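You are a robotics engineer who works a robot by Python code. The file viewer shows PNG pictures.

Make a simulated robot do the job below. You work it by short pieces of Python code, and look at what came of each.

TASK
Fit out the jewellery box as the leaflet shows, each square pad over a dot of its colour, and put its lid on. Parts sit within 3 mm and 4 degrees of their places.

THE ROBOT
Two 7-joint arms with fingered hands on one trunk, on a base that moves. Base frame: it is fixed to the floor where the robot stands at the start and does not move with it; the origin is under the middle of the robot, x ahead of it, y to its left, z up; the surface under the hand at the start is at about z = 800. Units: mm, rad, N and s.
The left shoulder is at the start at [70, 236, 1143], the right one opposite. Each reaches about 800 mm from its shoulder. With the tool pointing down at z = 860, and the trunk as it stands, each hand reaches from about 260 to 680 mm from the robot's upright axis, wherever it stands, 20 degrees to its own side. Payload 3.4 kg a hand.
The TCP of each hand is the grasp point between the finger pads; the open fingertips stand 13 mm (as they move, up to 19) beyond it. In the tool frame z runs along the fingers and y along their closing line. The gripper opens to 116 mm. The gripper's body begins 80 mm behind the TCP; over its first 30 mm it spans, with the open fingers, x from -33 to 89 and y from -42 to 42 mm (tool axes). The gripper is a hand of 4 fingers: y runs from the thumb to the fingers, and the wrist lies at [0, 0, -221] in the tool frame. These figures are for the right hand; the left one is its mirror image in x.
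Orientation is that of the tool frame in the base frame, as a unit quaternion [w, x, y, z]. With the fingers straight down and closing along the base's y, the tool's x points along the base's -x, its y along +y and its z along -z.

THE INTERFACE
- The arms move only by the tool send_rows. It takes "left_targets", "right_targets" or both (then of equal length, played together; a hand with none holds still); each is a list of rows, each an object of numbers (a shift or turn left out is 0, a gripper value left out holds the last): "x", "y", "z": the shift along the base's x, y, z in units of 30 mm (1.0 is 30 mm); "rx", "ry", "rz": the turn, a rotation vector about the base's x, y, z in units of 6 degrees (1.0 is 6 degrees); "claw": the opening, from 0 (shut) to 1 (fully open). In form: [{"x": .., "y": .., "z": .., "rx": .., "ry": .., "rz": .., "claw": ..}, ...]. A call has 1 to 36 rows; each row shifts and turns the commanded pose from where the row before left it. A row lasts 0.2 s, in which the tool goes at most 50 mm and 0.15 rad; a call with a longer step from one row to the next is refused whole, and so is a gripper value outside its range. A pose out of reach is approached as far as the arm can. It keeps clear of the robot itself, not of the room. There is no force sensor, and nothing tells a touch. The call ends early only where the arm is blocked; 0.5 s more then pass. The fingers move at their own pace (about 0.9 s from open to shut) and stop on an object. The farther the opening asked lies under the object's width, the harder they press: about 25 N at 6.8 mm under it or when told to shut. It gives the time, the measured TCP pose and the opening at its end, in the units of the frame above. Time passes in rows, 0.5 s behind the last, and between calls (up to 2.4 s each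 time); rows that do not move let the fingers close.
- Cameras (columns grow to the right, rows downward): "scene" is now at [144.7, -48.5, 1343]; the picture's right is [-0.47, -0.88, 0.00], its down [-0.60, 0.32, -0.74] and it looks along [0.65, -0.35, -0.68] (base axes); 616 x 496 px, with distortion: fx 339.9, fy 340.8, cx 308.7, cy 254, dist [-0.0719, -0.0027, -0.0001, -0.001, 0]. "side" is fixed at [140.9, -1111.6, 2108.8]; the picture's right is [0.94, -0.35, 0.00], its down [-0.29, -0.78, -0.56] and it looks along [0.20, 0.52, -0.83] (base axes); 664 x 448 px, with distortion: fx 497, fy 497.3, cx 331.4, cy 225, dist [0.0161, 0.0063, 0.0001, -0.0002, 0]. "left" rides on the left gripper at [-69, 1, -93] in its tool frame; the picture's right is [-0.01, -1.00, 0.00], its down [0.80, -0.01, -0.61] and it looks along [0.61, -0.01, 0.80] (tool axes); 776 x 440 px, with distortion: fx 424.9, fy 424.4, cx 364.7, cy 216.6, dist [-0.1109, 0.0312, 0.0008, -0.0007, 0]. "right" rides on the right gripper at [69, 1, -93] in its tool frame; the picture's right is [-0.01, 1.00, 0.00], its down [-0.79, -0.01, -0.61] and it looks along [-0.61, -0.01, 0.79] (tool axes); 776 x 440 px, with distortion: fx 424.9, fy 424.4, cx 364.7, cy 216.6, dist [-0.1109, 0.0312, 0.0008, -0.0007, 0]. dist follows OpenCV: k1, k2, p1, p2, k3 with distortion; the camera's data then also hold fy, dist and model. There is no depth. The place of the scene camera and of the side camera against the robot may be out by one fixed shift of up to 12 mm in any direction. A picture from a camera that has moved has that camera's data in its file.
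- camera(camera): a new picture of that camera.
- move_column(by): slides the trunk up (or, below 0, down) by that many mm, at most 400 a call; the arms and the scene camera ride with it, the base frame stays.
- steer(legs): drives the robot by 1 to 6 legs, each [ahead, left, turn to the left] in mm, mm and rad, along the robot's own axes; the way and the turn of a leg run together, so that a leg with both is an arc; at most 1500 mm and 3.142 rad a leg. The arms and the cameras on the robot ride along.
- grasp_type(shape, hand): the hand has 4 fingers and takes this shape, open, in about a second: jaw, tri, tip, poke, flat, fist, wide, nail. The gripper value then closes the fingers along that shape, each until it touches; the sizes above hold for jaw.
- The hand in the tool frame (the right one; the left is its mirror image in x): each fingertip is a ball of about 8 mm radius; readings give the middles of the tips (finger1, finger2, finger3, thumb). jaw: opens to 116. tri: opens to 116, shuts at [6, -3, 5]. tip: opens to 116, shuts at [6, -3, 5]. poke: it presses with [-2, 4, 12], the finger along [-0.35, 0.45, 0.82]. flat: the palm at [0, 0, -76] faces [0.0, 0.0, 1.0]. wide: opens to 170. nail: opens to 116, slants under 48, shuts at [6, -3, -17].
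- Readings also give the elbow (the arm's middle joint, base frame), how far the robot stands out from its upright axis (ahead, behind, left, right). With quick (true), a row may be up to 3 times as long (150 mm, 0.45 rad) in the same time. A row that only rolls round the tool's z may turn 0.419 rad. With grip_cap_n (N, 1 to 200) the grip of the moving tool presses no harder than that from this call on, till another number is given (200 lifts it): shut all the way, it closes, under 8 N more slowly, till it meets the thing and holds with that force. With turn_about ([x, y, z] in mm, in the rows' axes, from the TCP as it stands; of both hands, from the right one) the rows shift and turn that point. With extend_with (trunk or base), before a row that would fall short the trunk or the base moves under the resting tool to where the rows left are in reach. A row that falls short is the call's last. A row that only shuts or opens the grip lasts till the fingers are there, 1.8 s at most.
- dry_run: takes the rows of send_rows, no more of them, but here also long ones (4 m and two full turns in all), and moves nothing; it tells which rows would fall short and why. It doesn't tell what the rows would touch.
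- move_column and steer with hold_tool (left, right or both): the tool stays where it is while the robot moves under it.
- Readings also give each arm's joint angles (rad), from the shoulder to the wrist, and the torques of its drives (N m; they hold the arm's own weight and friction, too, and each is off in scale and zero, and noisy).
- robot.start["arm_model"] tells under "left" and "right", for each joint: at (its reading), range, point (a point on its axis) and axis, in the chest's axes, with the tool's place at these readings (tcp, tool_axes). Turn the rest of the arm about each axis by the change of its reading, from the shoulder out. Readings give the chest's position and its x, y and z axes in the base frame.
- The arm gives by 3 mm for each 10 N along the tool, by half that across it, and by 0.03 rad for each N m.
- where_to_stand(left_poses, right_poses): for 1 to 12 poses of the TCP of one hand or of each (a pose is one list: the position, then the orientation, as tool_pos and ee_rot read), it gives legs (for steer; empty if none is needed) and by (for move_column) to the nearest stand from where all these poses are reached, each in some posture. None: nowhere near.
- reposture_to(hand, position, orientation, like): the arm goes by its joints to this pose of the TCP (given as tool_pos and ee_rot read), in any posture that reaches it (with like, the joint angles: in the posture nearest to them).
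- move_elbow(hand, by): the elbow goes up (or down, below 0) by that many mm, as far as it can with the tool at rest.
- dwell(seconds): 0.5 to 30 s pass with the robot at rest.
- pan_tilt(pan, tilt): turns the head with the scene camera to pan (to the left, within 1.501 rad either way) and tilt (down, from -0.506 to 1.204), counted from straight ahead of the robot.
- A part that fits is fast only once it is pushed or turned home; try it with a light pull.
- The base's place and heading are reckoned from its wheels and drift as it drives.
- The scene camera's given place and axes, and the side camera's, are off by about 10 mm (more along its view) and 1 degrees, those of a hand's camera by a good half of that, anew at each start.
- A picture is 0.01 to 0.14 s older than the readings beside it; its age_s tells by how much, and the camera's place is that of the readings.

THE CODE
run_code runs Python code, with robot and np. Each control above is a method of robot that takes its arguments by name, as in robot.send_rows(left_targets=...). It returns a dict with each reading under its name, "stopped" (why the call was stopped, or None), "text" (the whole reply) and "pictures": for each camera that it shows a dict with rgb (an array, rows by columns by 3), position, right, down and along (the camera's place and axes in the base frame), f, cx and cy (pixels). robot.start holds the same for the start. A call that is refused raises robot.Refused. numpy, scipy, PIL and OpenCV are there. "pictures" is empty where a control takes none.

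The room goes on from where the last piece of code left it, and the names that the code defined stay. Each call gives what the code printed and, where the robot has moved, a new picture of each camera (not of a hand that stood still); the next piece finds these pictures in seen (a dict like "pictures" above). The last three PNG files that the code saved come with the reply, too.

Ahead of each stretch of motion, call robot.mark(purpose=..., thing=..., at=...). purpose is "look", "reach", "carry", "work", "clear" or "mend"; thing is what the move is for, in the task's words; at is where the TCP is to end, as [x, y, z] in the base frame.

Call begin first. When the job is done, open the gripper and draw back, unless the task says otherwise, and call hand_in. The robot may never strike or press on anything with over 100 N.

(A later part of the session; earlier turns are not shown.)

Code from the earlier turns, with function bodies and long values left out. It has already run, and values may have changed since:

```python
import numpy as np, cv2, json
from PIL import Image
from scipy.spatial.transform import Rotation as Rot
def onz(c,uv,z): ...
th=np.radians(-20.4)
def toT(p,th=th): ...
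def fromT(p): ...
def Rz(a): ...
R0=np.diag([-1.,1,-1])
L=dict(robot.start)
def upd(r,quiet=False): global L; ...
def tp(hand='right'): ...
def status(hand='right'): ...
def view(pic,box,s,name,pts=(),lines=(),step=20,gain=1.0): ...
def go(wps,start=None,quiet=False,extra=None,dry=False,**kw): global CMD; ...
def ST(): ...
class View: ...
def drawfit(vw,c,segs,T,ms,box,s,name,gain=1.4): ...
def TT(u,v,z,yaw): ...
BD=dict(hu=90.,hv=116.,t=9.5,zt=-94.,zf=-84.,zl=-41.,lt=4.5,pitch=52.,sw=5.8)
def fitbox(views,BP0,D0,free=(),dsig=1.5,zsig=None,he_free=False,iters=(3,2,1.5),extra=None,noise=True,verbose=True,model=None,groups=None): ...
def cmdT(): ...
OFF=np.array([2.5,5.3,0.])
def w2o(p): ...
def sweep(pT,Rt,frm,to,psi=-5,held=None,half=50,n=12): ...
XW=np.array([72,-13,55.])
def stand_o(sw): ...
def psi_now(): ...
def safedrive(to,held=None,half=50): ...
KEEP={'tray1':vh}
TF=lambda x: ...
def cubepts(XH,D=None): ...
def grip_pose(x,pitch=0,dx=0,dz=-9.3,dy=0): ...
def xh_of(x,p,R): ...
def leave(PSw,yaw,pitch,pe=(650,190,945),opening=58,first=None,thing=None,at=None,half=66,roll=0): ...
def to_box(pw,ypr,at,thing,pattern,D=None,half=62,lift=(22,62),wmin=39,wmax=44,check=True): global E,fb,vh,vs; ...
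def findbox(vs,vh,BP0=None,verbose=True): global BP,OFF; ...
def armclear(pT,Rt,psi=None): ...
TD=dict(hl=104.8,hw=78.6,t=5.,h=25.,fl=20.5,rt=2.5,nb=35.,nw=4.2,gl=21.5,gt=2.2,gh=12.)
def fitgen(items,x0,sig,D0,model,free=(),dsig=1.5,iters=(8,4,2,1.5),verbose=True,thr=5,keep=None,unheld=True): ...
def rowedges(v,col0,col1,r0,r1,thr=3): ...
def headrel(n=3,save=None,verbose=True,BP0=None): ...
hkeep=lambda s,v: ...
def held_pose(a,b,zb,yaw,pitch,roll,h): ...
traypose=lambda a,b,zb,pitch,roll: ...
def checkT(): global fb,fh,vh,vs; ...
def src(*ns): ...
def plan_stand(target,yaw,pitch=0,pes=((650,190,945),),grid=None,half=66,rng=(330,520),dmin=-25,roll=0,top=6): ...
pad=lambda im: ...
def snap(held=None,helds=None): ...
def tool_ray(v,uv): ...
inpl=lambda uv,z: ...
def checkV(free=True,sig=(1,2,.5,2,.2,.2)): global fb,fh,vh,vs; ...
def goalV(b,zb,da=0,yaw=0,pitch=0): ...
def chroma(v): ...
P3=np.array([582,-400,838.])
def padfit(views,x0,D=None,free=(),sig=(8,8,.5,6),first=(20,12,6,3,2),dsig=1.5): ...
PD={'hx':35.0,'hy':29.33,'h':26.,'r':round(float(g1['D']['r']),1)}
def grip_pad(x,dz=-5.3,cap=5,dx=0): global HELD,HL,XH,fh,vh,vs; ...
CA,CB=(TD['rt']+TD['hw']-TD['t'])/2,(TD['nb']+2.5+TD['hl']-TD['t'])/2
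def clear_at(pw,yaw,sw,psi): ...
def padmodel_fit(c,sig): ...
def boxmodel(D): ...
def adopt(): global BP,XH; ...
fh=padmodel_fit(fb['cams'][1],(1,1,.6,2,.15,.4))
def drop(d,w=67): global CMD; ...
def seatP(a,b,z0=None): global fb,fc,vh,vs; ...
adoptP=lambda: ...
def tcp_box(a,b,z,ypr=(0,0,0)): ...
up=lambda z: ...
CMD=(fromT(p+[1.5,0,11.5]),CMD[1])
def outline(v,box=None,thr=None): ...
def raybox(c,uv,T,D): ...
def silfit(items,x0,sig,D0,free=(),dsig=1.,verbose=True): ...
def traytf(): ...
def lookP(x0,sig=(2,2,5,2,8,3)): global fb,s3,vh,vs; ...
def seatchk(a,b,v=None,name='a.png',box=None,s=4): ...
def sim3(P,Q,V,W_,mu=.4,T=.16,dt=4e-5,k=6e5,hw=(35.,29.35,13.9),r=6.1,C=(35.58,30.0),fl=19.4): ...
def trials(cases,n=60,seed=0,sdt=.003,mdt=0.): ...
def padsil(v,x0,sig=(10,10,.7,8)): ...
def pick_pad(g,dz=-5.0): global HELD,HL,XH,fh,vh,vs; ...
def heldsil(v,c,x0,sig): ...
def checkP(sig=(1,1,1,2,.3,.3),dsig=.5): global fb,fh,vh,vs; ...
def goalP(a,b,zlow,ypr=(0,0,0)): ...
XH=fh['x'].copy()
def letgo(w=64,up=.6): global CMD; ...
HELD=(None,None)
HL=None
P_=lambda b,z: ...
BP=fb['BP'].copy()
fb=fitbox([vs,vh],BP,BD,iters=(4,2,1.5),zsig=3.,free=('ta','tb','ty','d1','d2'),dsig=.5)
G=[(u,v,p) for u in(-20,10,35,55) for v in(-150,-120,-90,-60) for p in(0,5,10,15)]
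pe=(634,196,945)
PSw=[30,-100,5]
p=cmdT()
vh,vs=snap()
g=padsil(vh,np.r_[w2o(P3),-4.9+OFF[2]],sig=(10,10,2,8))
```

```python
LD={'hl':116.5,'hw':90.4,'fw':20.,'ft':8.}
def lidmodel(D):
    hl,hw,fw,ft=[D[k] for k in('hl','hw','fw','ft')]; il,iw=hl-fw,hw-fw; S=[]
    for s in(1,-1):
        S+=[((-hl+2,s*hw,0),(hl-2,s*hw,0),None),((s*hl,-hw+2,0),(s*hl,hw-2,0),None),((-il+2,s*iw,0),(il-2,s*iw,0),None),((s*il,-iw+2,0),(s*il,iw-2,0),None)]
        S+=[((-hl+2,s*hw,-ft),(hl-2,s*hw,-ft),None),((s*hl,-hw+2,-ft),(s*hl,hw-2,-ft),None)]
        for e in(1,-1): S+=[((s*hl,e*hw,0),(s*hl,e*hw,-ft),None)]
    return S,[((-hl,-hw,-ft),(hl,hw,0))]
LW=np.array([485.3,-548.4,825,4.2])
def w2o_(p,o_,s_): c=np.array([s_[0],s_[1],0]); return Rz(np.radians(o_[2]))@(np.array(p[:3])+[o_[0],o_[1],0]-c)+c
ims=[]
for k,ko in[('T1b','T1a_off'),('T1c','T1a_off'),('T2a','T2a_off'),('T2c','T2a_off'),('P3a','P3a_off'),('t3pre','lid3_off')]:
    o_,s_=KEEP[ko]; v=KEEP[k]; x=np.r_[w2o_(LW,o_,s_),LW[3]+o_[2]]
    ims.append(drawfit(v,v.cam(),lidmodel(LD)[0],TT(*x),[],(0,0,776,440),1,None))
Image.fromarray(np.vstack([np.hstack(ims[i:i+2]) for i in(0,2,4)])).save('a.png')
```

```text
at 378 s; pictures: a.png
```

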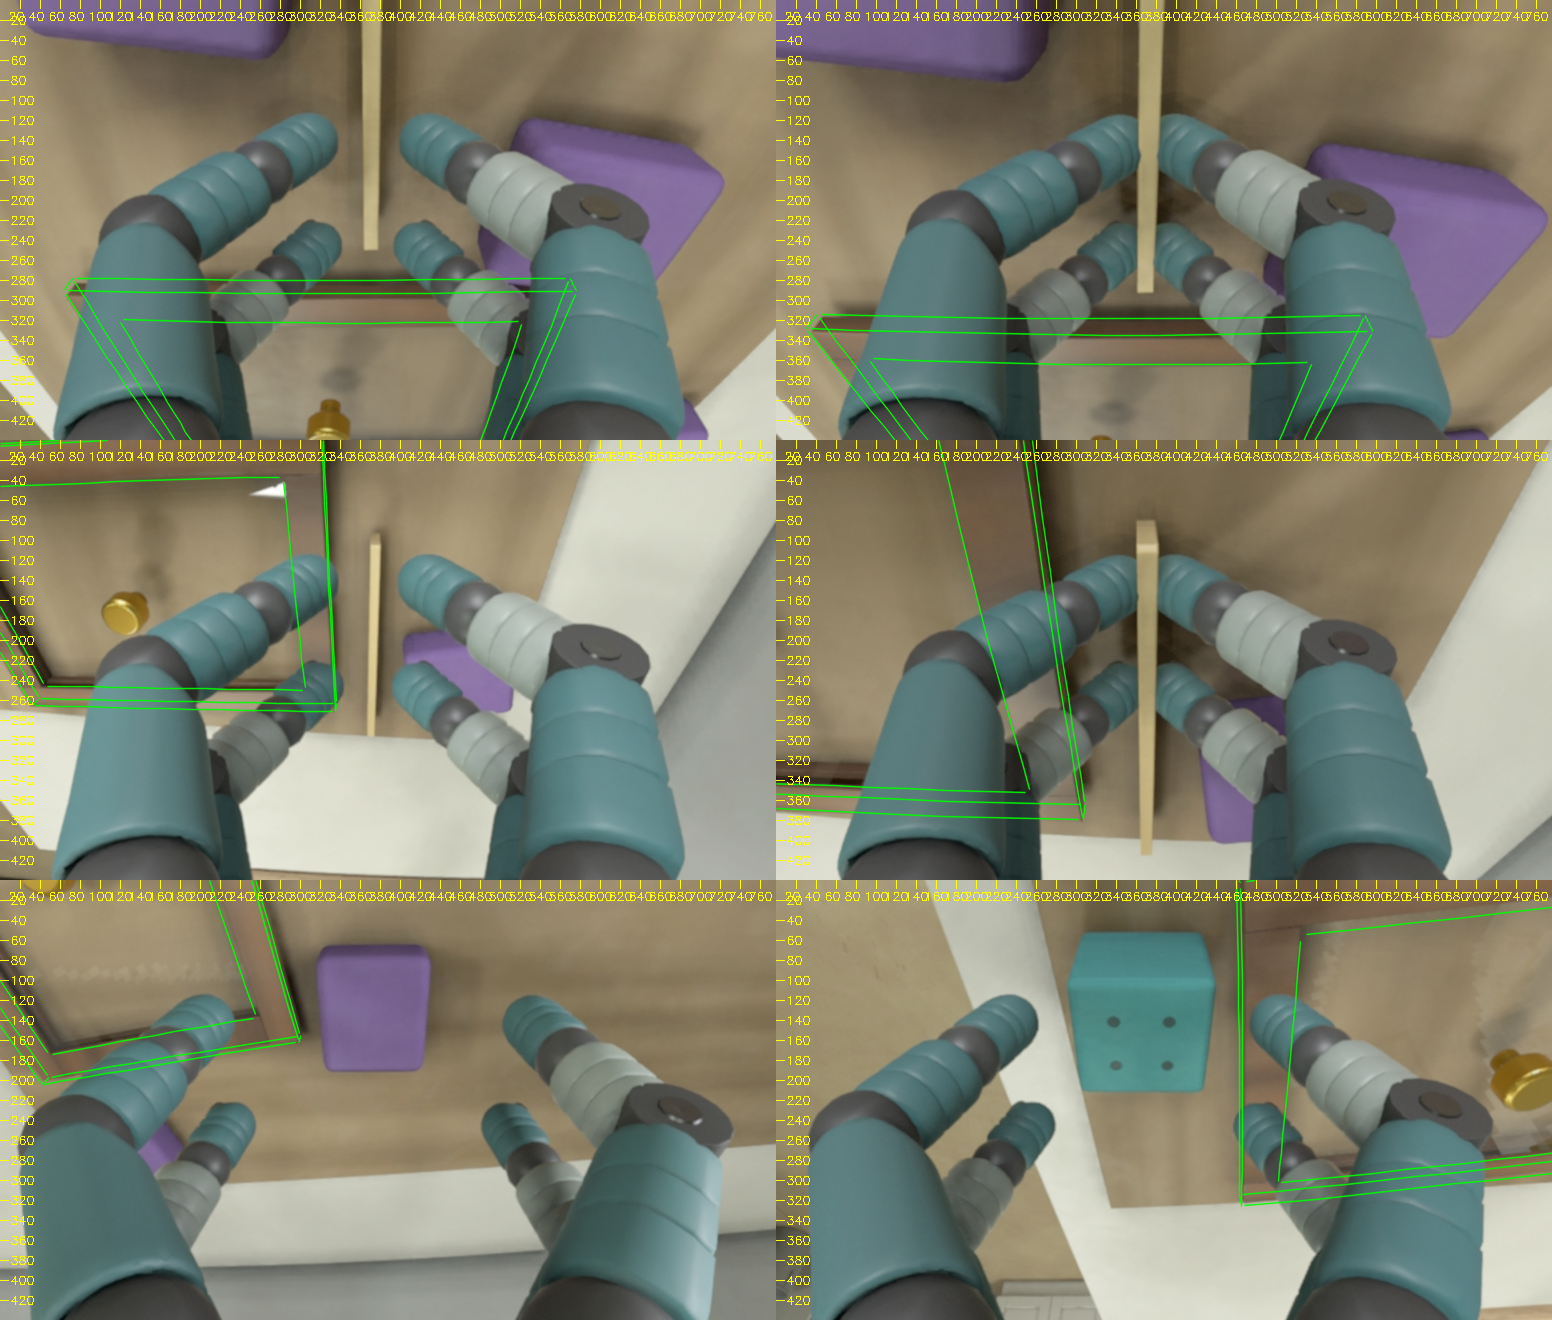

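```python
LD.update(fw=19.5)
res={}
for ks,ko in[(('T1b',),'T1a_off'),(('T1c',),'T1a_off'),(('T1a','T1b','T1c'),'T1a_off'),(('T2a',),'T2a_off'),(('T2b',),'T2a_off'),(('T2c',),'T2a_off'),(('P3a',),'P3a_off')]:
    o_,s_=KEEP[ko]; x=np.r_[w2o_(LW,o_,s_),LW[3]+o_[2]]; print(ks,end=' ')
    res[ks]=fitgen([(KEEP[k],KEEP[k].cam(),TF) for k in ks],x,[4,4,4,2],LD,lidmodel,free=('fw','ft'),dsig=2,iters=(7,4,2,1.5))
A_=drawfit(KEEP['T1c'],KEEP['T1c'].cam(),res[('T1c',)]['S'][0],TT(*res[('T1c',)]['x']),res[('T1c',)]['MS'][0],(20,290,500,440),3,None)
B_=drawfit(KEEP['P3a'],KEEP['P3a'].cam(),res[('P3a',)]['S'][0],TT(*res[('P3a',)]['x']),res[('P3a',)]['MS'][0],(0,0,480,220),3,None)
Image.fromarray(np.vstack([A_,B_])).save('a.png')
```

```text
('T1b',) fit [490.68, -534.11, 826.85, 5.63] {'fw': 19.6, 'ft': 8.03} [60] [0.09]
('T1c',) fit [492.07, -534.16, 825.36, 5.47] {'fw': 19.14, 'ft': 8.49} [77] [0.1]
('T1a', 'T1b', 'T1c') fit [489.94, -536.6, 823.79, 5.46] {'fw': 19.25, 'ft': 8.79} [103, 28, 78] [0.4, 1.24, 0.12]
('T2a',) fit [493.7, -534.17, 826.52, 5.66] {'fw': 18.85, 'ft': 3.37} [146] [0.22]
('T2b',) fit [494.15, -534.76, 824.72, 5.59] {'fw': 19.4, 'ft': 0.32} [85] [0.14]
('T2c',) fit [493.83, -535.04, 825.63, 5.62] {'fw': 18.79, 'ft': 10.09} [105] [0.09]
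('P3a',) fit [500.56, -526.36, 823.3, 6.18] {'fw': 19.28, 'ft': 0.38} [133] [0.14]
at 378 s; pictures: a.png
```

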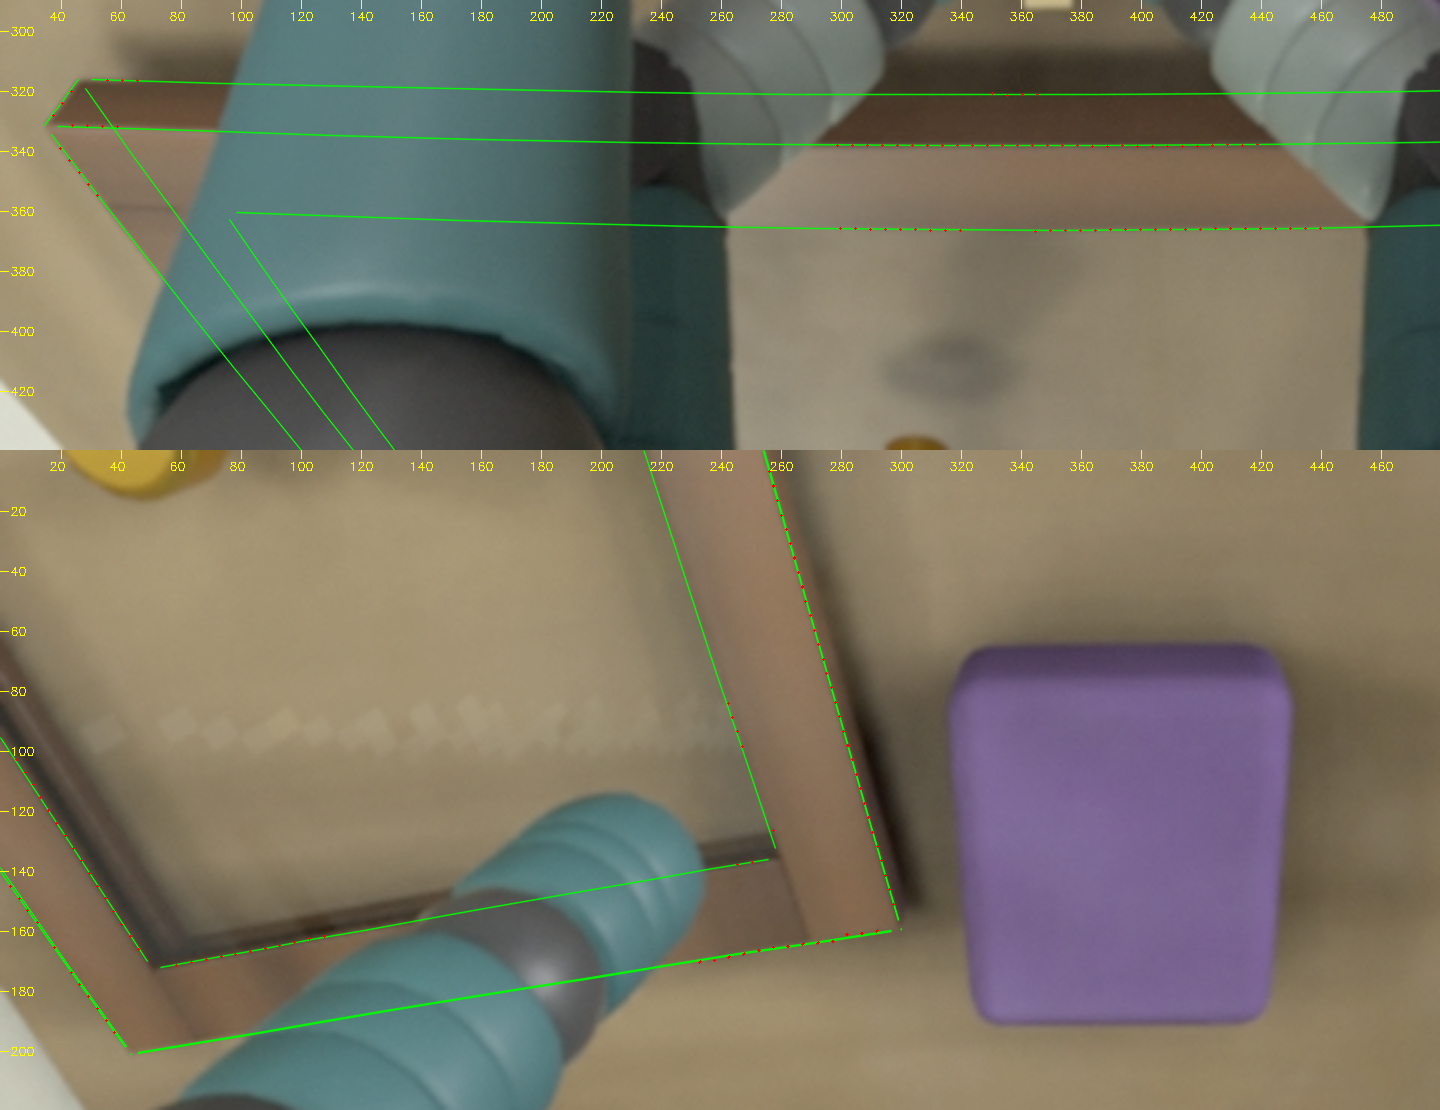

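```python
def pick_pad(g,dz=-5.0,w=70):
    global XH,HELD,HL,vh,vs,fh
    xp=g['x'].copy(); pg,Rg=grip_pose(xp,0,0,dz)
    go([(pg+[0,0,20],Rg)],v=36,claw=w/116)
    vh,vs=snap(); KEEP['prelast']=vh; g1=padsil(vh,xp,sig=(5,5,4,4)); assert np.median(np.abs(g1['res'][0]))<.15 and np.linalg.norm(g1['x'][:3]-xp[:3])<6
    x=g1['x']; g_,R=grip_pose(x,0,0,dz,-.2)
    go([(g_,R)],v=10,extra=[{'x':0.},{'claw':0.}],grip_cap_n=5)
    XH=xh_of(x,g_,R); P=np.array(cubepts(XH,PD)); HELD=(tuple(P.min(0)-4),tuple(P.max(0)+4)),(tuple(P.min(0)-5),tuple(P.max(0)+5))
    vh,vs=snap(*HELD); print('expected',XH.round(2).tolist())
    Rr=Rot.from_matrix(R0.T@vh.R.T@Rz(th+np.radians(x[3]))).as_euler('ZYX',degrees=True); print('level in hand',Rr.round(2))
    fh=heldsil(vh,vh.cam(),np.r_[XH[:4],Rr[1:]],[3,3,3,3,.5,.5]); XH=fh['x'].copy(); HL=cubepts(XH,PD)
pick_pad(g,-4.6,66); KEEP['P3b']=KEEP['prelast']; KEEP['P3c']=vh; print(L['right_joint torques'])
```

```text
t 379.7 right T [ 588.1 -379.6  857.2] ypr [-2.8  0.5 -0.2] w 65.5 elbowT [ 306.5 -487.9 1106.7] q [0.803, 0.869, -0.869, 1.367, 1.101, -1.546, -1.07] base [1.2, -95.8, -0.241] chest z 1224.5
  err [-2.1  0.2 -0.5] tips [[19.1, 39.9, 5.3], [-19.1, 41.5, 4.9], [-19.3, -41.1, 4.9], [18.7, -41.2, 5.9]]
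sil [591.97, -380.32, 837.2, -2.88] {} [228] [0.032]
t 381.9 right T [ 591.3 -380.9  837. ] ypr [-2.8  0.3 -0.3] w 54.3 elbowT [ 306.6 -482.6 1096.7] q [0.787, 0.841, -0.88, 1.312, 1.082, -1.501, -1.091] base [1.2, -95.8, -0.241] chest z 1224.5
  err [-0.7 -0.4 -0.4] tips [[18.7, 36.3, 4.9], [-18.3, 35.8, 4.9], [-19.0, -35.6, 4.7], [18.5, -35.3, 4.1]]
expected [-0.0, 0.2, 0.2, 0.0, 0.0, 0.0]
level in hand [-0.1 -0.3  0.3]
sil [0.9, 0.37, -0.07, -0.18, -0.3, 0.19] {} [203] [0.034]
[7.79, 3.97, 4.71, 2.11, -0.03, -0.05, 0.01]
at 382 s; pictures: scene, right, side, a.png
```

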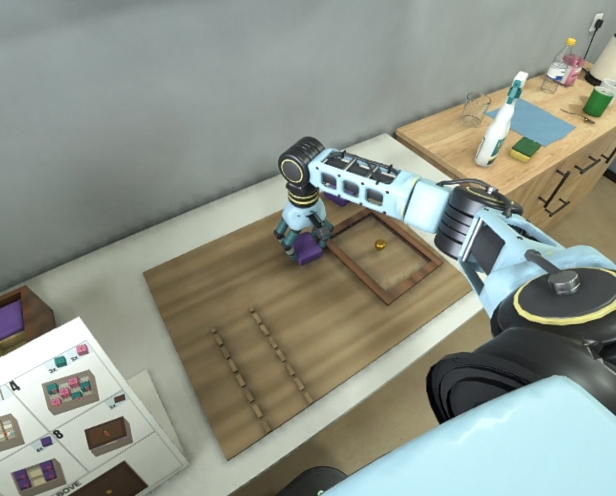

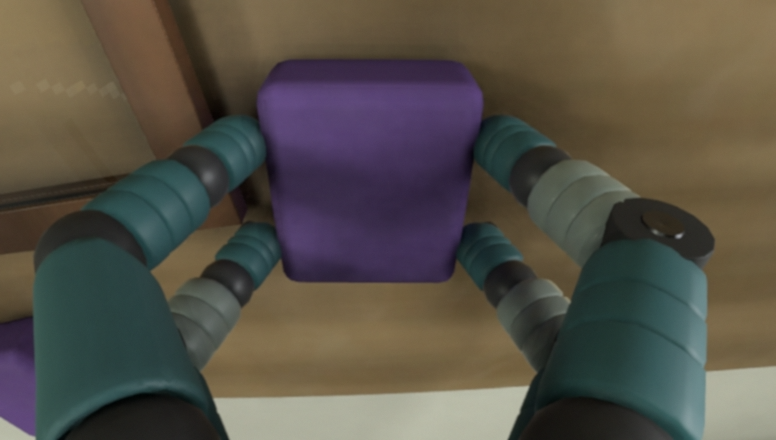

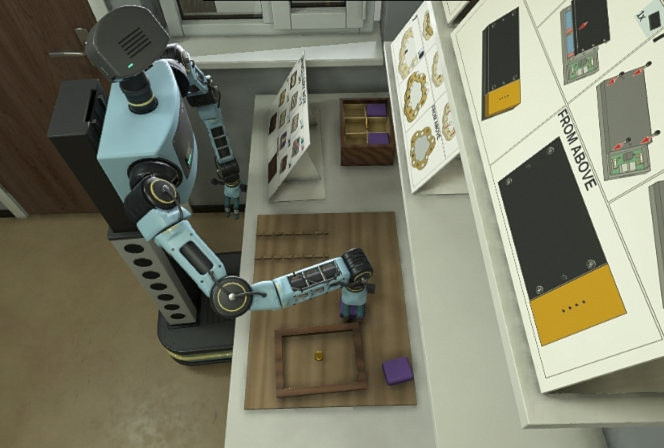

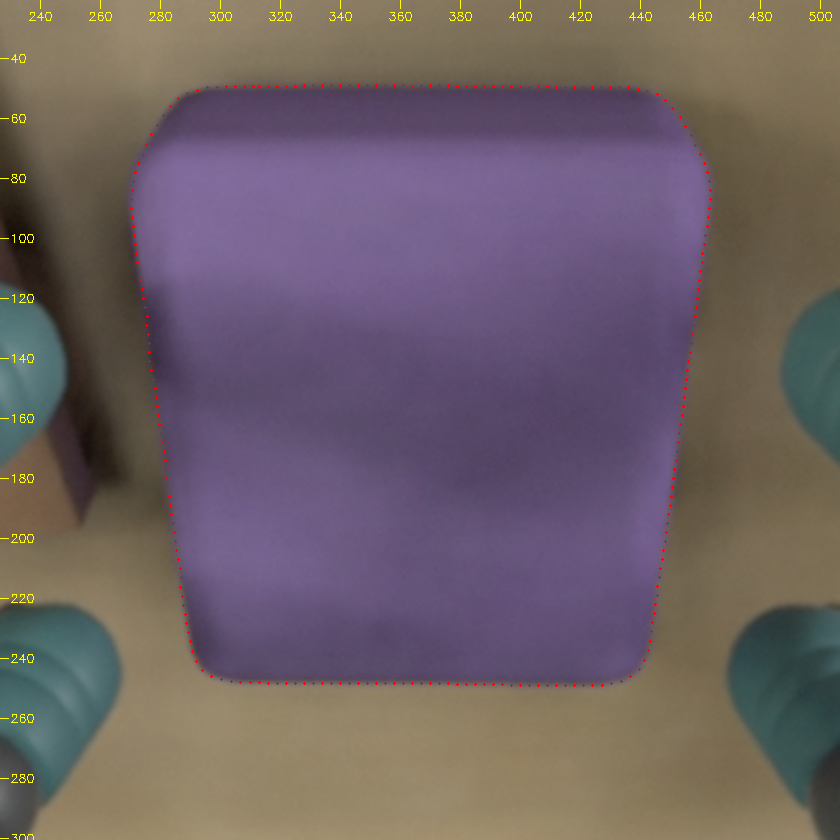

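```python
pw=np.array([619,315,952.])
to_box(pw,(0,0,7.),[615,309,908],'purple pad',None,half=66,lift=(20,58),wmin=52,wmax=58,check=False)
E=checkP(); adopt()
drawfit(vh,fb['cams'][1],fb['S'],TT(*fb['BP']),fb['MS'][1],(0,0,776,440),2,'a.png');
```

```text
[ 642.9 -280.7  952. ] {'leaf': 43, 'wall': 96, 'shelf': 61, 'box': 21, 'lowshelf': 33, 'sill': 74} (516, -3)
t 384.8 right T [ 642.5 -280.3  950.2] ypr [-48.1   0.4   6.9] w 54.3 elbowT [ 354.4 -431.1 1109.3] q [0.981, 0.618, -0.754, 1.311, 1.012, -1.712, -0.19] base [1.2, -95.8, -0.241] chest z 1224.5
  err [-0.4  0.4 -1.8] tips [[18.7, 36.3, 4.9], [-18.3, 35.8, 4.9], [-19.0, -35.6, 4.7], [18.8, -34.8, 5.0]]
sweep {'leaf': 14, 'wall': 96, 'shelf': 61, 'box': 21, 'lowshelf': 33, 'sill': 74}
Traceback (most recent call last):
  File "code238", line 2, in <module>
    to_box(pw,(0,0,7.),[615,309,908],'purple pad',None,half=66,lift=(20,58),wmin=52,wmax=58,check=False)
    ~~~~~~^^^^^^^^^^^^^^^^^^^^^^^^^^^^^^^^^^^^^^^^^^^^^^^^^^^^^^^^^^^^^^^^^^^^^^^^^^^^^^^^^^^^^^^^^^^^^^
  File "code122", line 12, in to_box
    safedrive(stand_o(XW),held=HL,half=half)
    ~~~~~~~~~^^^^^^^^^^^^^^^^^^^^^^^^^^^^^^^
  File "code57", line 12, in safedrive
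    assert d['leaf']>=25 and d['box']>=12 and d['wall']>=40 and d['shelf']>=25 and d['lowshelf']>=20 and d['sill']>=20,'sweep too tight'
           ^^^^^^^^^^^^^^^^^^^^^^^^^^^^^^^^^^^^^^^^^^^^^^^^^^^^^^^^^^^^^^^^^^^^^^^^^^^^^^^^^^^^^^^^^^^^^^^^^^^^^^^^^^^
AssertionError: sweep too tight
at 385 s; pictures: scene, right, side
```

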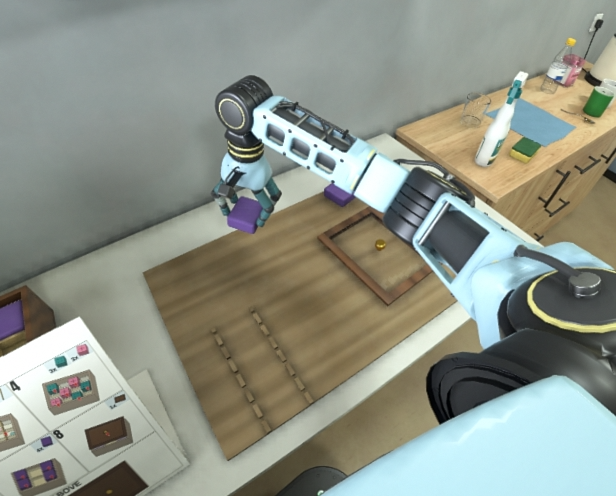

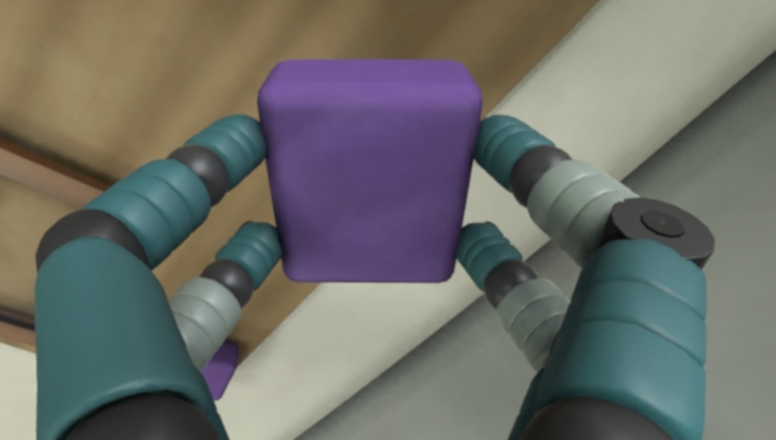

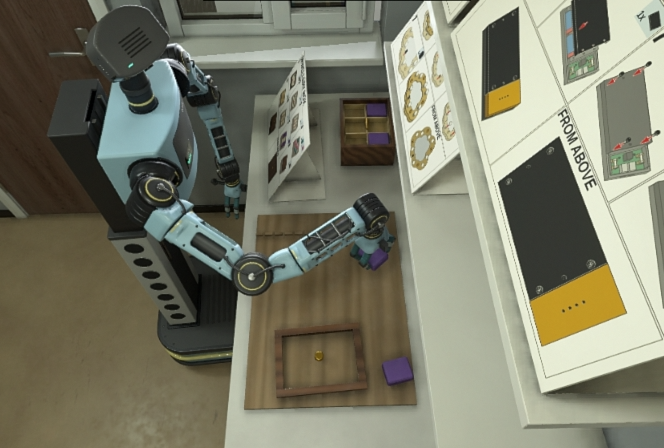

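```python
print(psi_now())
for ps in(-20,-14,-10,-6): print(ps,armclear(cmdT(),CMD[1],ps)[0],sweep(cmdT(),CMD[1],ST(),stand_o(XW),psi=ps,held=HL,half=66,n=25))
ez=armclear(cmdT(),CMD[1],-8)[0][2]-L['right_elbow'][2] if 'right_elbow' in L else None; print(ez,[k for k in L if 'elbow' in k])
```

```text
-36.0
-20 [ 358. -448. 1149.] {'leaf': 43, 'wall': 96, 'shelf': 61, 'box': 21, 'lowshelf': 33, 'sill': 74}
-14 [ 359. -452. 1164.] {'leaf': 43, 'wall': 96, 'shelf': 61, 'box': 21, 'lowshelf': 33, 'sill': 74}
-10 [ 361. -454. 1174.] {'leaf': 43, 'wall': 96, 'shelf': 61, 'box': 21, 'lowshelf': 33, 'sill': 74}
-6 [ 362. -456. 1184.] {'leaf': 43, 'wall': 96, 'shelf': 61, 'box': 21, 'lowshelf': 33, 'sill': 74}
69.70000000000005 ['left_elbow', 'right_elbow']
at 385 s; pictures: none, as the robot has not moved
```

```python
status()
if psi_now()<-25:
    r=upd(robot.move_elbow(hand='right',by=65)); print(r.get('stopped'))
print(psi_now(),toT(tp()[0]-CMD[0]),sweep(cmdT(),CMD[1],ST(),stand_o(XW),psi=psi_now(),held=HL,half=66,n=25))
```

```text
t 384.8 right T [ 642.5 -280.3  950.2] ypr [-48.1   0.4   6.9] w 54.3 elbowT [ 354.4 -431.1 1109.3] q [0.981, 0.618, -0.754, 1.311, 1.012, -1.712, -0.19] base [1.2, -95.8, -0.241] chest z 1224.5
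t 385.9 right T [ 643.  -279.4  951.8] ypr [-48.1   0.4   6.8] w 54.3 elbowT [ 360.1 -455.3 1174.8] q [1.306, 0.768, -1.321, 1.309, 1.388, -1.461, -0.096] base [1.2, -95.8, -0.241] chest z 1225.0
None
-9.0 [ 0.1  1.4 -0.2] {'leaf': 43, 'wall': 96, 'shelf': 61, 'box': 21, 'lowshelf': 33, 'sill': 74}
at 386 s; pictures: scene, side
```

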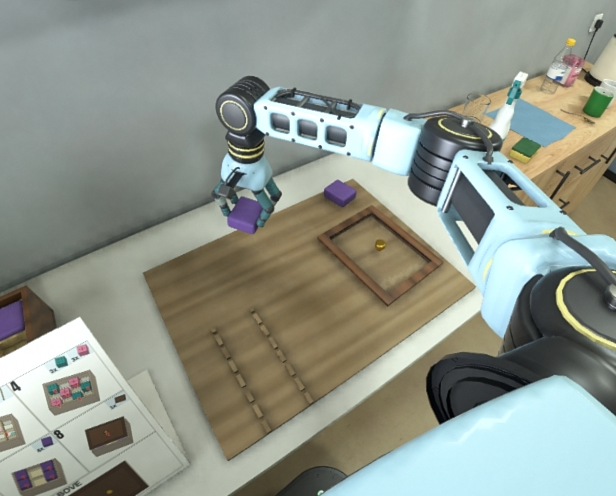

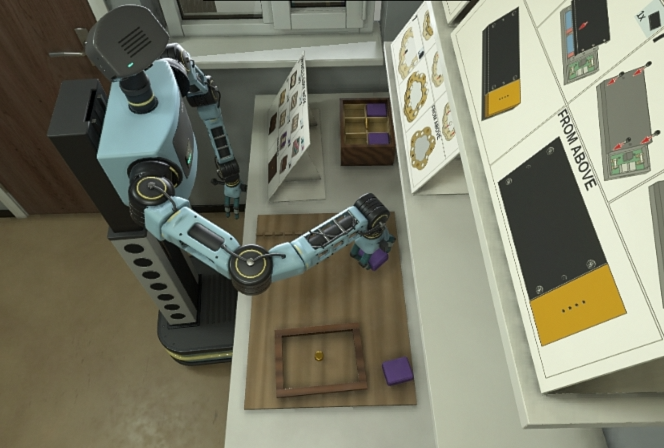

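```python
safedrive(stand_o(XW),held=HL,half=66)
vh,vs=snap(*HELD); fb=findbox(vs,View(vh.pic,L,held=HELD[0]))
E=checkP(); adopt()
drawfit(vh,fb['cams'][1],fb['S'],TT(*fb['BP']),fb['MS'][1],(0,0,776,440),2,'a.png');
```

```text
sweep {'leaf': 43, 'wall': 96, 'shelf': 61, 'box': 21, 'lowshelf': 33, 'sill': 74}
t 388.7 right T [613.5 333.9 951.8] ypr [1.6 0.5 6.8] w 54.4 elbowT [ 566.6    8.8 1174.4] q [1.306, 0.77, -1.319, 1.311, 1.389, -1.463, -0.096] base [66.1, -28.5, 0.628] chest z 1225.0
stand [71.9 -3.7 56.4]
  err [ 2.7 -3.5 -0.2]
[637.3, 267.9, 903.4, 2.5] [117, 81]; [629.0, 268.8, 903.2, 4.0] [98, 21]; [647.3, 266.5, 902.4, 1.4] [124, 69]; [644.2, 257.0, 895.8, 0.8] [120, 80]; [641.6, 272.5, 898.5, 1.4] [116, 179]; [637.4, 256.7, 893.8, 1.7] [115, 54]; [631.1, 272.4, 898.6, 1.7] [111, 121]; [652.9, 272.8, 898.3, 1.4] [117, 100]; [657.7, 256.1, 894.2, 0.9] [86, 59]; 
box [641.6 272.5 898.5   1.4] [-1.1  9.4  2.1]
box [641.85, 272.51, 898.53, 1.45] {'ta': 0.34, 'tb': -0.2, 'ty': -0.04, 'd1': -0.18, 'd2': 0.01, 'e1': -0.4, 'e2': 0.35} [129, 206] 0.28
sil [0.78, 0.42, -0.22, -0.09, -0.56, 0.33] {} [193] [0.052]
tray: low [-27.92, 65.29, 49.73] edges [[88.36, 52.61], [42.22, 46.85]] ypr [0.07, -0.05, 7.12] tq [9.03, 0.45, 5.41, 0.57, 0.04, 0.12, -0.04] 
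 tips(box) [[-45.9, 97.4, 52.3], [-8.4, 97.3, 53.1], [-7.7, 27.3, 44.4], [-45.5, 28.0, 44.6]]
at 389 s; pictures: scene, right, left, side, a.png
```

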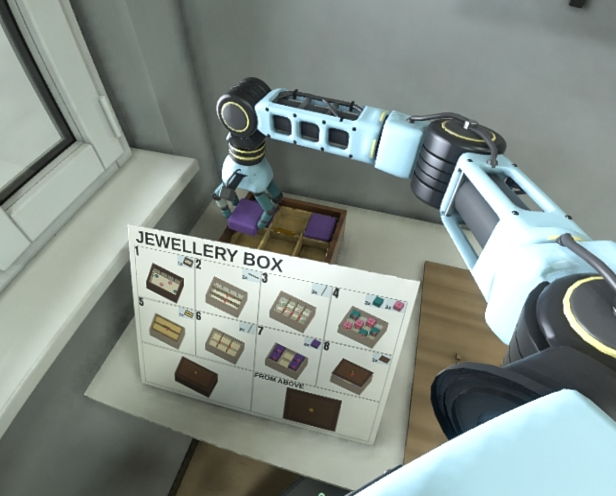

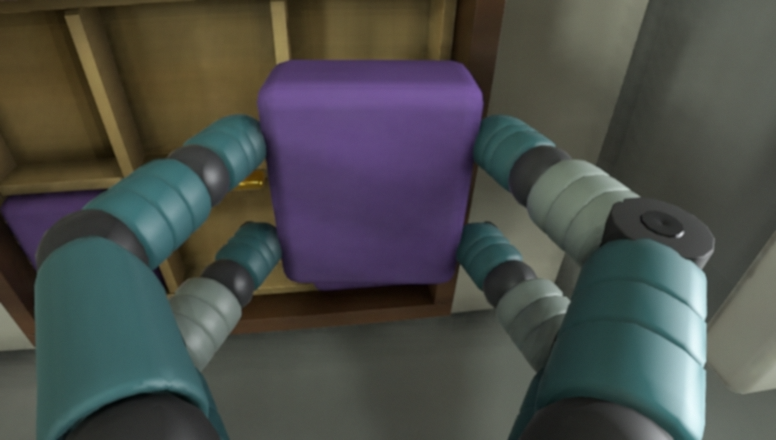

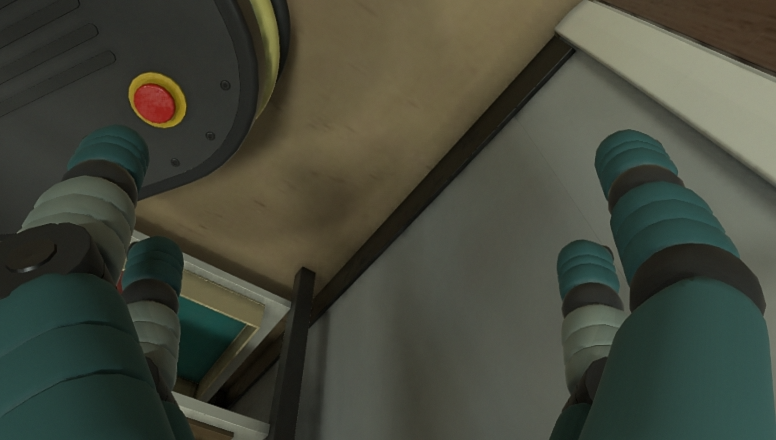

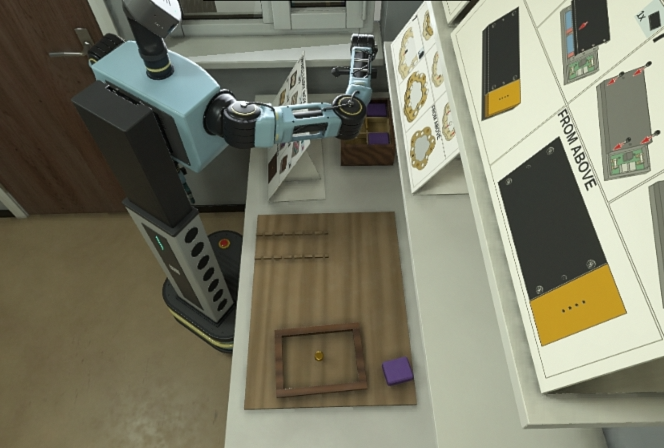

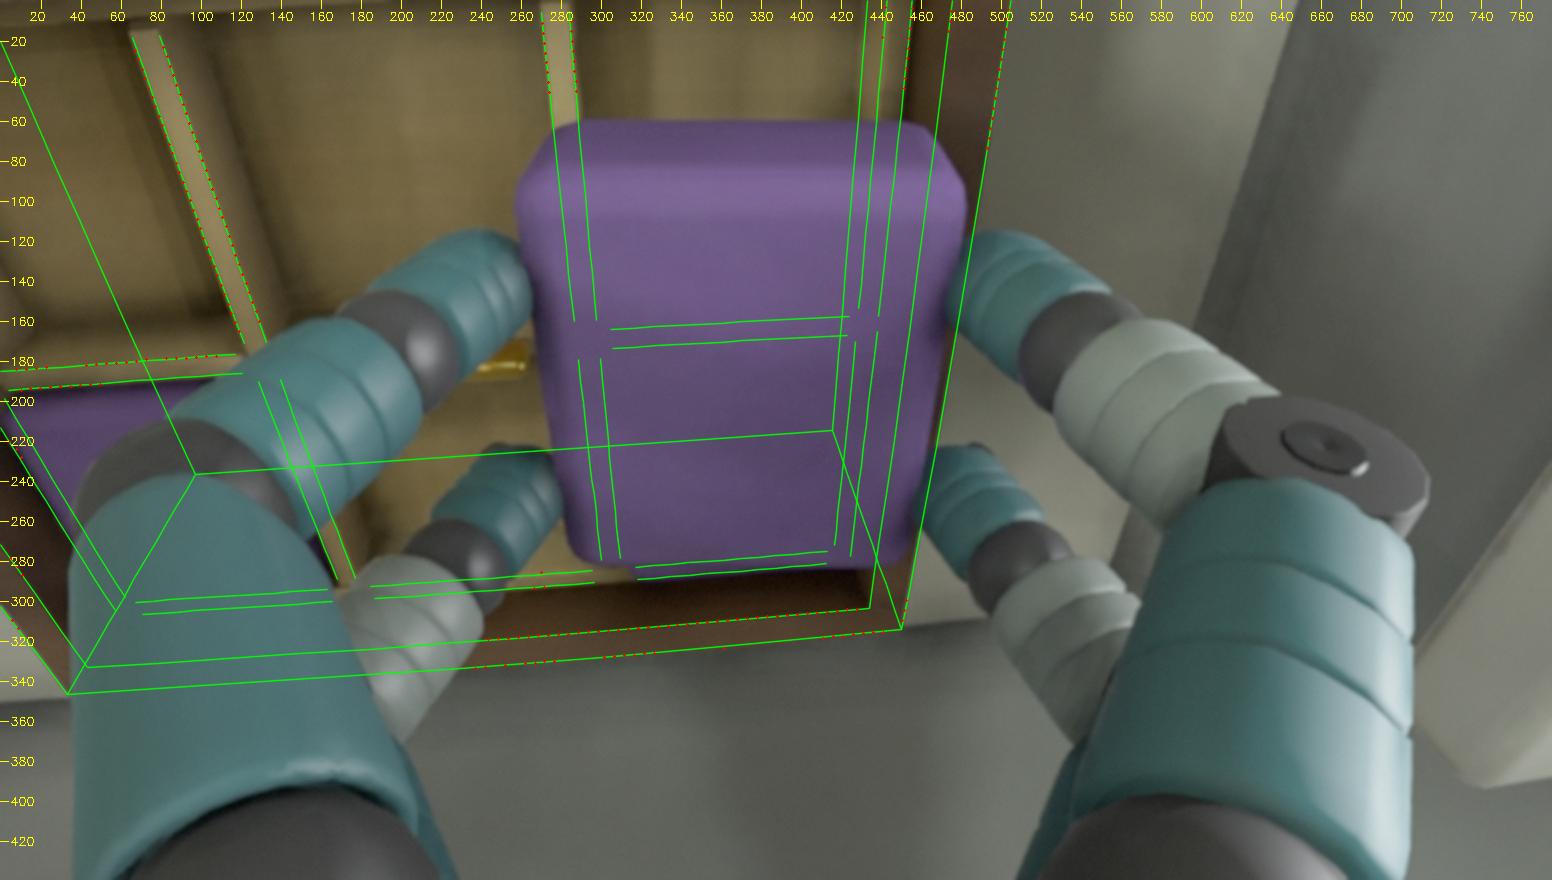

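```python
tgt=(-38.1,69.2); ypr=(0,0,7.5)
p1,R1=goalP(*tgt,10.5,ypr); print(p1,armclear(p1,R1))
go([(p1+[0,0,22],R1,26),(p1,R1,16)],blend=15)
E=checkP(sig=(.7,1,.4,2,.15,.3))
drawfit(vh,fb['cams'][1],fb['S'],TT(*fb['BP']),fb['MS'][1],(0,0,600,400),2.5,'a.png');
```

```text
[603.2 337.4 912.7] (array([ 558.,    9., 1159.]), {'leaf': 59, 'wall': 175, 'shelf': 91})
t 390.4 right T [604.9 337.5 912.5] ypr [1.6 0.5 7.4] w 54.4 elbowT [ 563.5    7.9 1158.1] q [1.236, 0.747, -1.332, 1.297, 1.354, -1.384, -0.086] base [66.0, -28.5, 0.628] chest z 1224.6
  err [ 1.6  0.1 -0.2] tips [[19.0, 35.0, 5.5], [-18.5, 34.9, 4.4], [-19.0, -35.6, 4.7], [18.8, -34.8, 5.0]]
box [641.17, 272.28, 898.2, 1.38] {'ta': 0.1, 'tb': -0.18, 'ty': -0.07, 'd1': -0.21, 'd2': 0.02, 'e1': -0.44, 'e2': 0.38} [129, 357] 0.27
sil [0.61, 0.43, -0.09, -0.24, -0.34, 0.24] {} [169] [0.061]
tray: low [-37.3, 69.32, 10.65] edges [[92.37, 13.68], [46.27, 7.62]] ypr [0.03, 0.27, 7.49] tq [9.62, 0.82, 5.32, 0.69, 0.01, 0.01, 0.07] 
 tips(box) [[-55.6, 101.3, 13.7], [-18.1, 101.2, 14.4], [-17.4, 31.3, 5.2], [-55.2, 32.0, 5.4]]
at 390 s; pictures: scene, right, side, a.png
```

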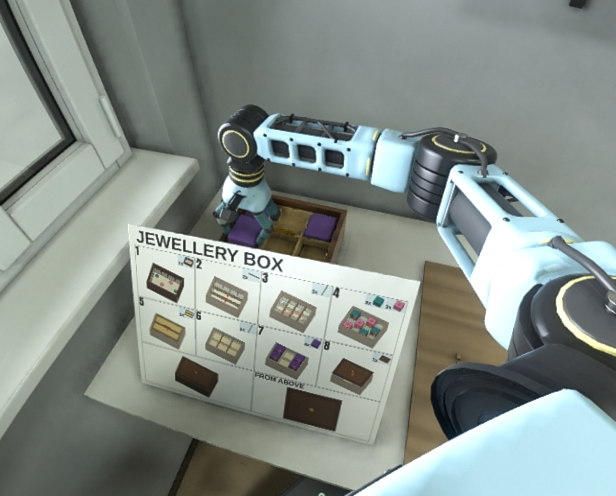

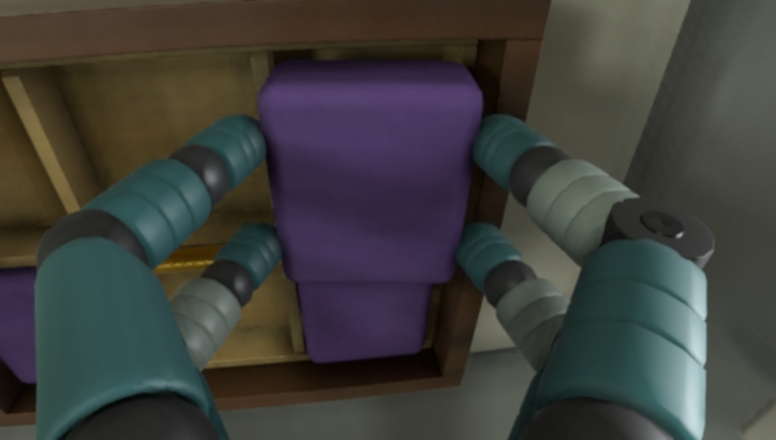

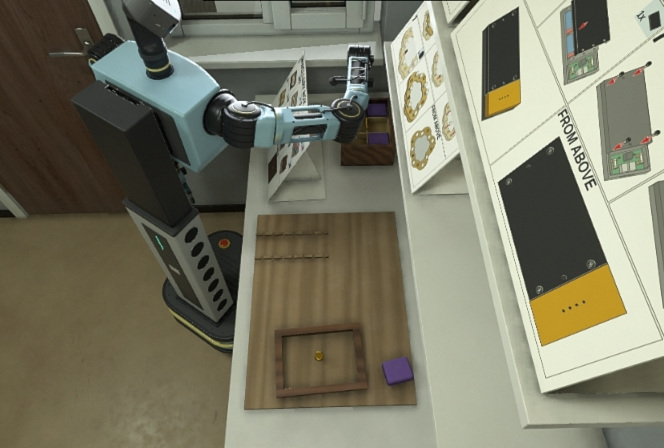

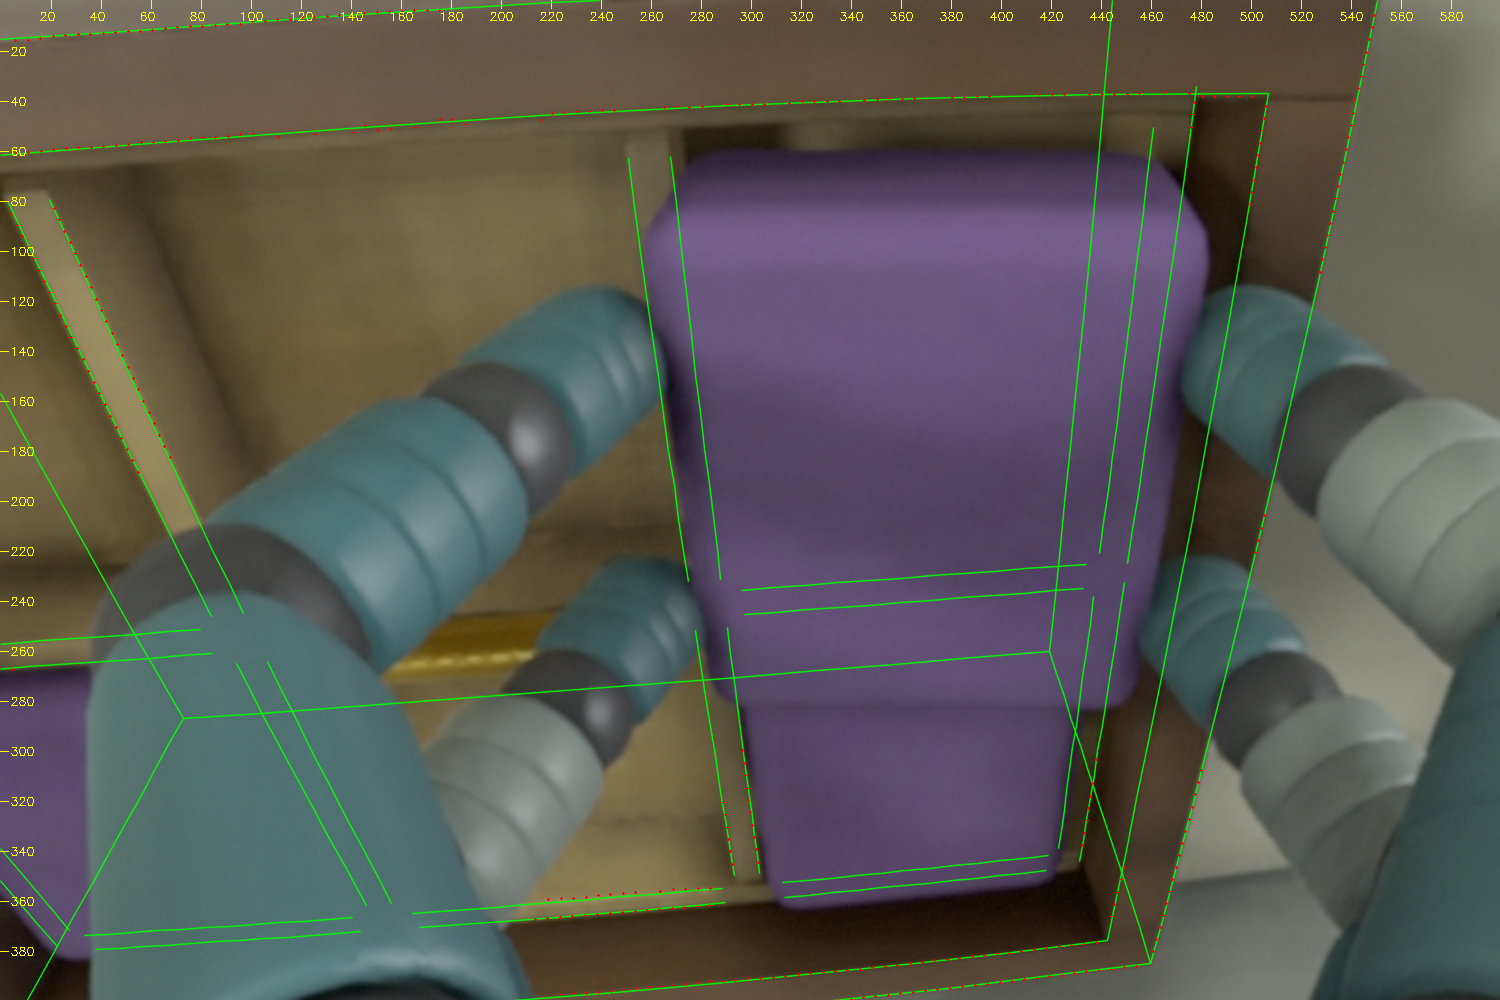

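```python
_bm4=boxmodel; NEARW=True
def boxmodel(D):
    S,occ=_bm4(D)
    if NEARW:
        Rt_=Rz(np.radians(D['ty'])); o=np.array([D['ta'],D['tb'],D['tz']]); P=lambda a,b,z=0:tuple(Rt_@[a,b,z]+o); iw=TD['hw']-TD['t']
        for b0,b1 in[(-97,-43),(-31,31),(43,97)]: S.append((P(-iw,b0),P(-iw,b1),None))
    return S,occ
def finebox():
    return fitbox([vs,vh],fb['BP'],fb['D'],iters=(2,1.5),zsig=2.,free=('ta','tb','ty'),dsig=.5)
NEARW=False; adopt(); f_=fb; NEARW=True; f2=finebox(); NEARW=False
c=f2['cams'][1]; Rb,tb=TT(*f2['BP'])
for col in(280,300,330):
    ed=rowedges(vh,col-5,col+5,36,66); print(col,ed,[((np.ravel(onz(c,[col,e[0]],f2['BP'][2]+BD['tz']))-tb)@Rb)[0].round(2) for e in ed])
p1,R1=goalP(*tgt,8,ypr); p2,R2=goalP(*tgt,5.0,ypr); print(p2-cmdT())
```

```text
box [[641.15, 272.29, 898.14, 1.38]] {'ta': np.float64(0.21), 'tb': np.float64(-0.19), 'ty': np.float64(-0.02)} n [131, 397] mad [0.22, 0.27]
280 [(np.float64(42.1), -17), (np.float64(44.7), 4), (np.float64(49.9), -59), (np.float64(62.4), 14)] [np.float64(-75.54), np.float64(-74.79), np.float64(-73.27), np.float64(-69.53)]
300 [(np.float64(41.2), -23), (np.float64(44.0), 16), (np.float64(48.9), -59), (np.float64(59.3), 22)] [np.float64(-75.55), np.float64(-74.73), np.float64(-73.29), np.float64(-70.18)]
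330 [(np.float64(40.1), -23), (np.float64(43.1), 9), (np.float64(46.3), -10), (np.float64(49.0), 11), (np.float64(59.7), -37)] [np.float64(-75.52), np.float64(-74.64), np.float64(-73.7), np.float64(-72.9), np.float64(-69.67)]
[-0.9 -0.1 -5.7]
at 390 s; pictures: none, as the robot has not moved
```

```python
tgt=(-37.9,69.2)
p1,R1=goalP(*tgt,8,ypr); p2,R2=goalP(*tgt,5.0,ypr)
L0=dict(L); go([(p1,R1,3),(p2,R2,3)],blend=1)
print(np.array(L['right_joint torques'])-L0['right_joint torques']); E=checkP(sig=(.7,1,.4,2,.15,.3)); KEEP['P3hold']=vh
c=fb['cams'][1]; Rb,tb=TT(*fb['BP'])
for col in(285,300):
    ed=rowedges(vh,col-5,col+5,40,70,12); print(col,[(float(e[0]),e[1]) for e in ed],[float(((np.ravel(onz(c,[col,e[0]],fb['BP'][2]+BD['tz']))-tb)@Rb)[0].round(2)) for e in ed])
view(vh.pic,(220,20,560,320),3,'a.png',gain=1.4);
```

```text
t 391.6 right T [603.4 338.7 909.3] ypr [1.6 0.4 7.3] w 54.4 elbowT [ 560.5    7.2 1156.4] q [1.229, 0.74, -1.335, 1.297, 1.344, -1.375, -0.08] base [66.1, -28.5, 0.628] chest z 1224.7
  err [0.8 1.4 2.2] tips [[19.0, 35.0, 5.5], [-19.5, 36.0, 4.7], [-19.0, -35.6, 4.7], [18.9, -34.8, 3.3]]
[-2.4 -0.7 -1.4  0.4  0.3 -0.1 -0.1]
reading used
box [643.13, 272.4, 898.24, 1.32] {'ta': -0.25, 'tb': -0.25, 'ty': 0.0, 'd1': -0.2, 'd2': -0.01, 'e1': -0.4, 'e2': 0.46} [129, 423] 0.31
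sil [0.77, 0.56, -0.47, 0.25, -0.25, 0.03] {} [159] [0.068]
tray: low [-38.7, 70.65, 7.61] edges [[93.72, 10.56], [47.59, 4.66]] ypr [0.53, -0.0, 7.28] tq [7.23, 0.1, 3.9, 1.09, 0.29, -0.04, 0.02] 
 tips(box) [[-57.4, 102.5, 10.1], [-18.9, 103.6, 10.9], [-19.0, 32.5, 1.8], [-56.9, 33.0, 3.5]]
285 [(57.1, -76)] [-73.64]
300 [(56.2, -60)] [-73.7]
at 392 s; pictures: scene, right, side, a.png
```

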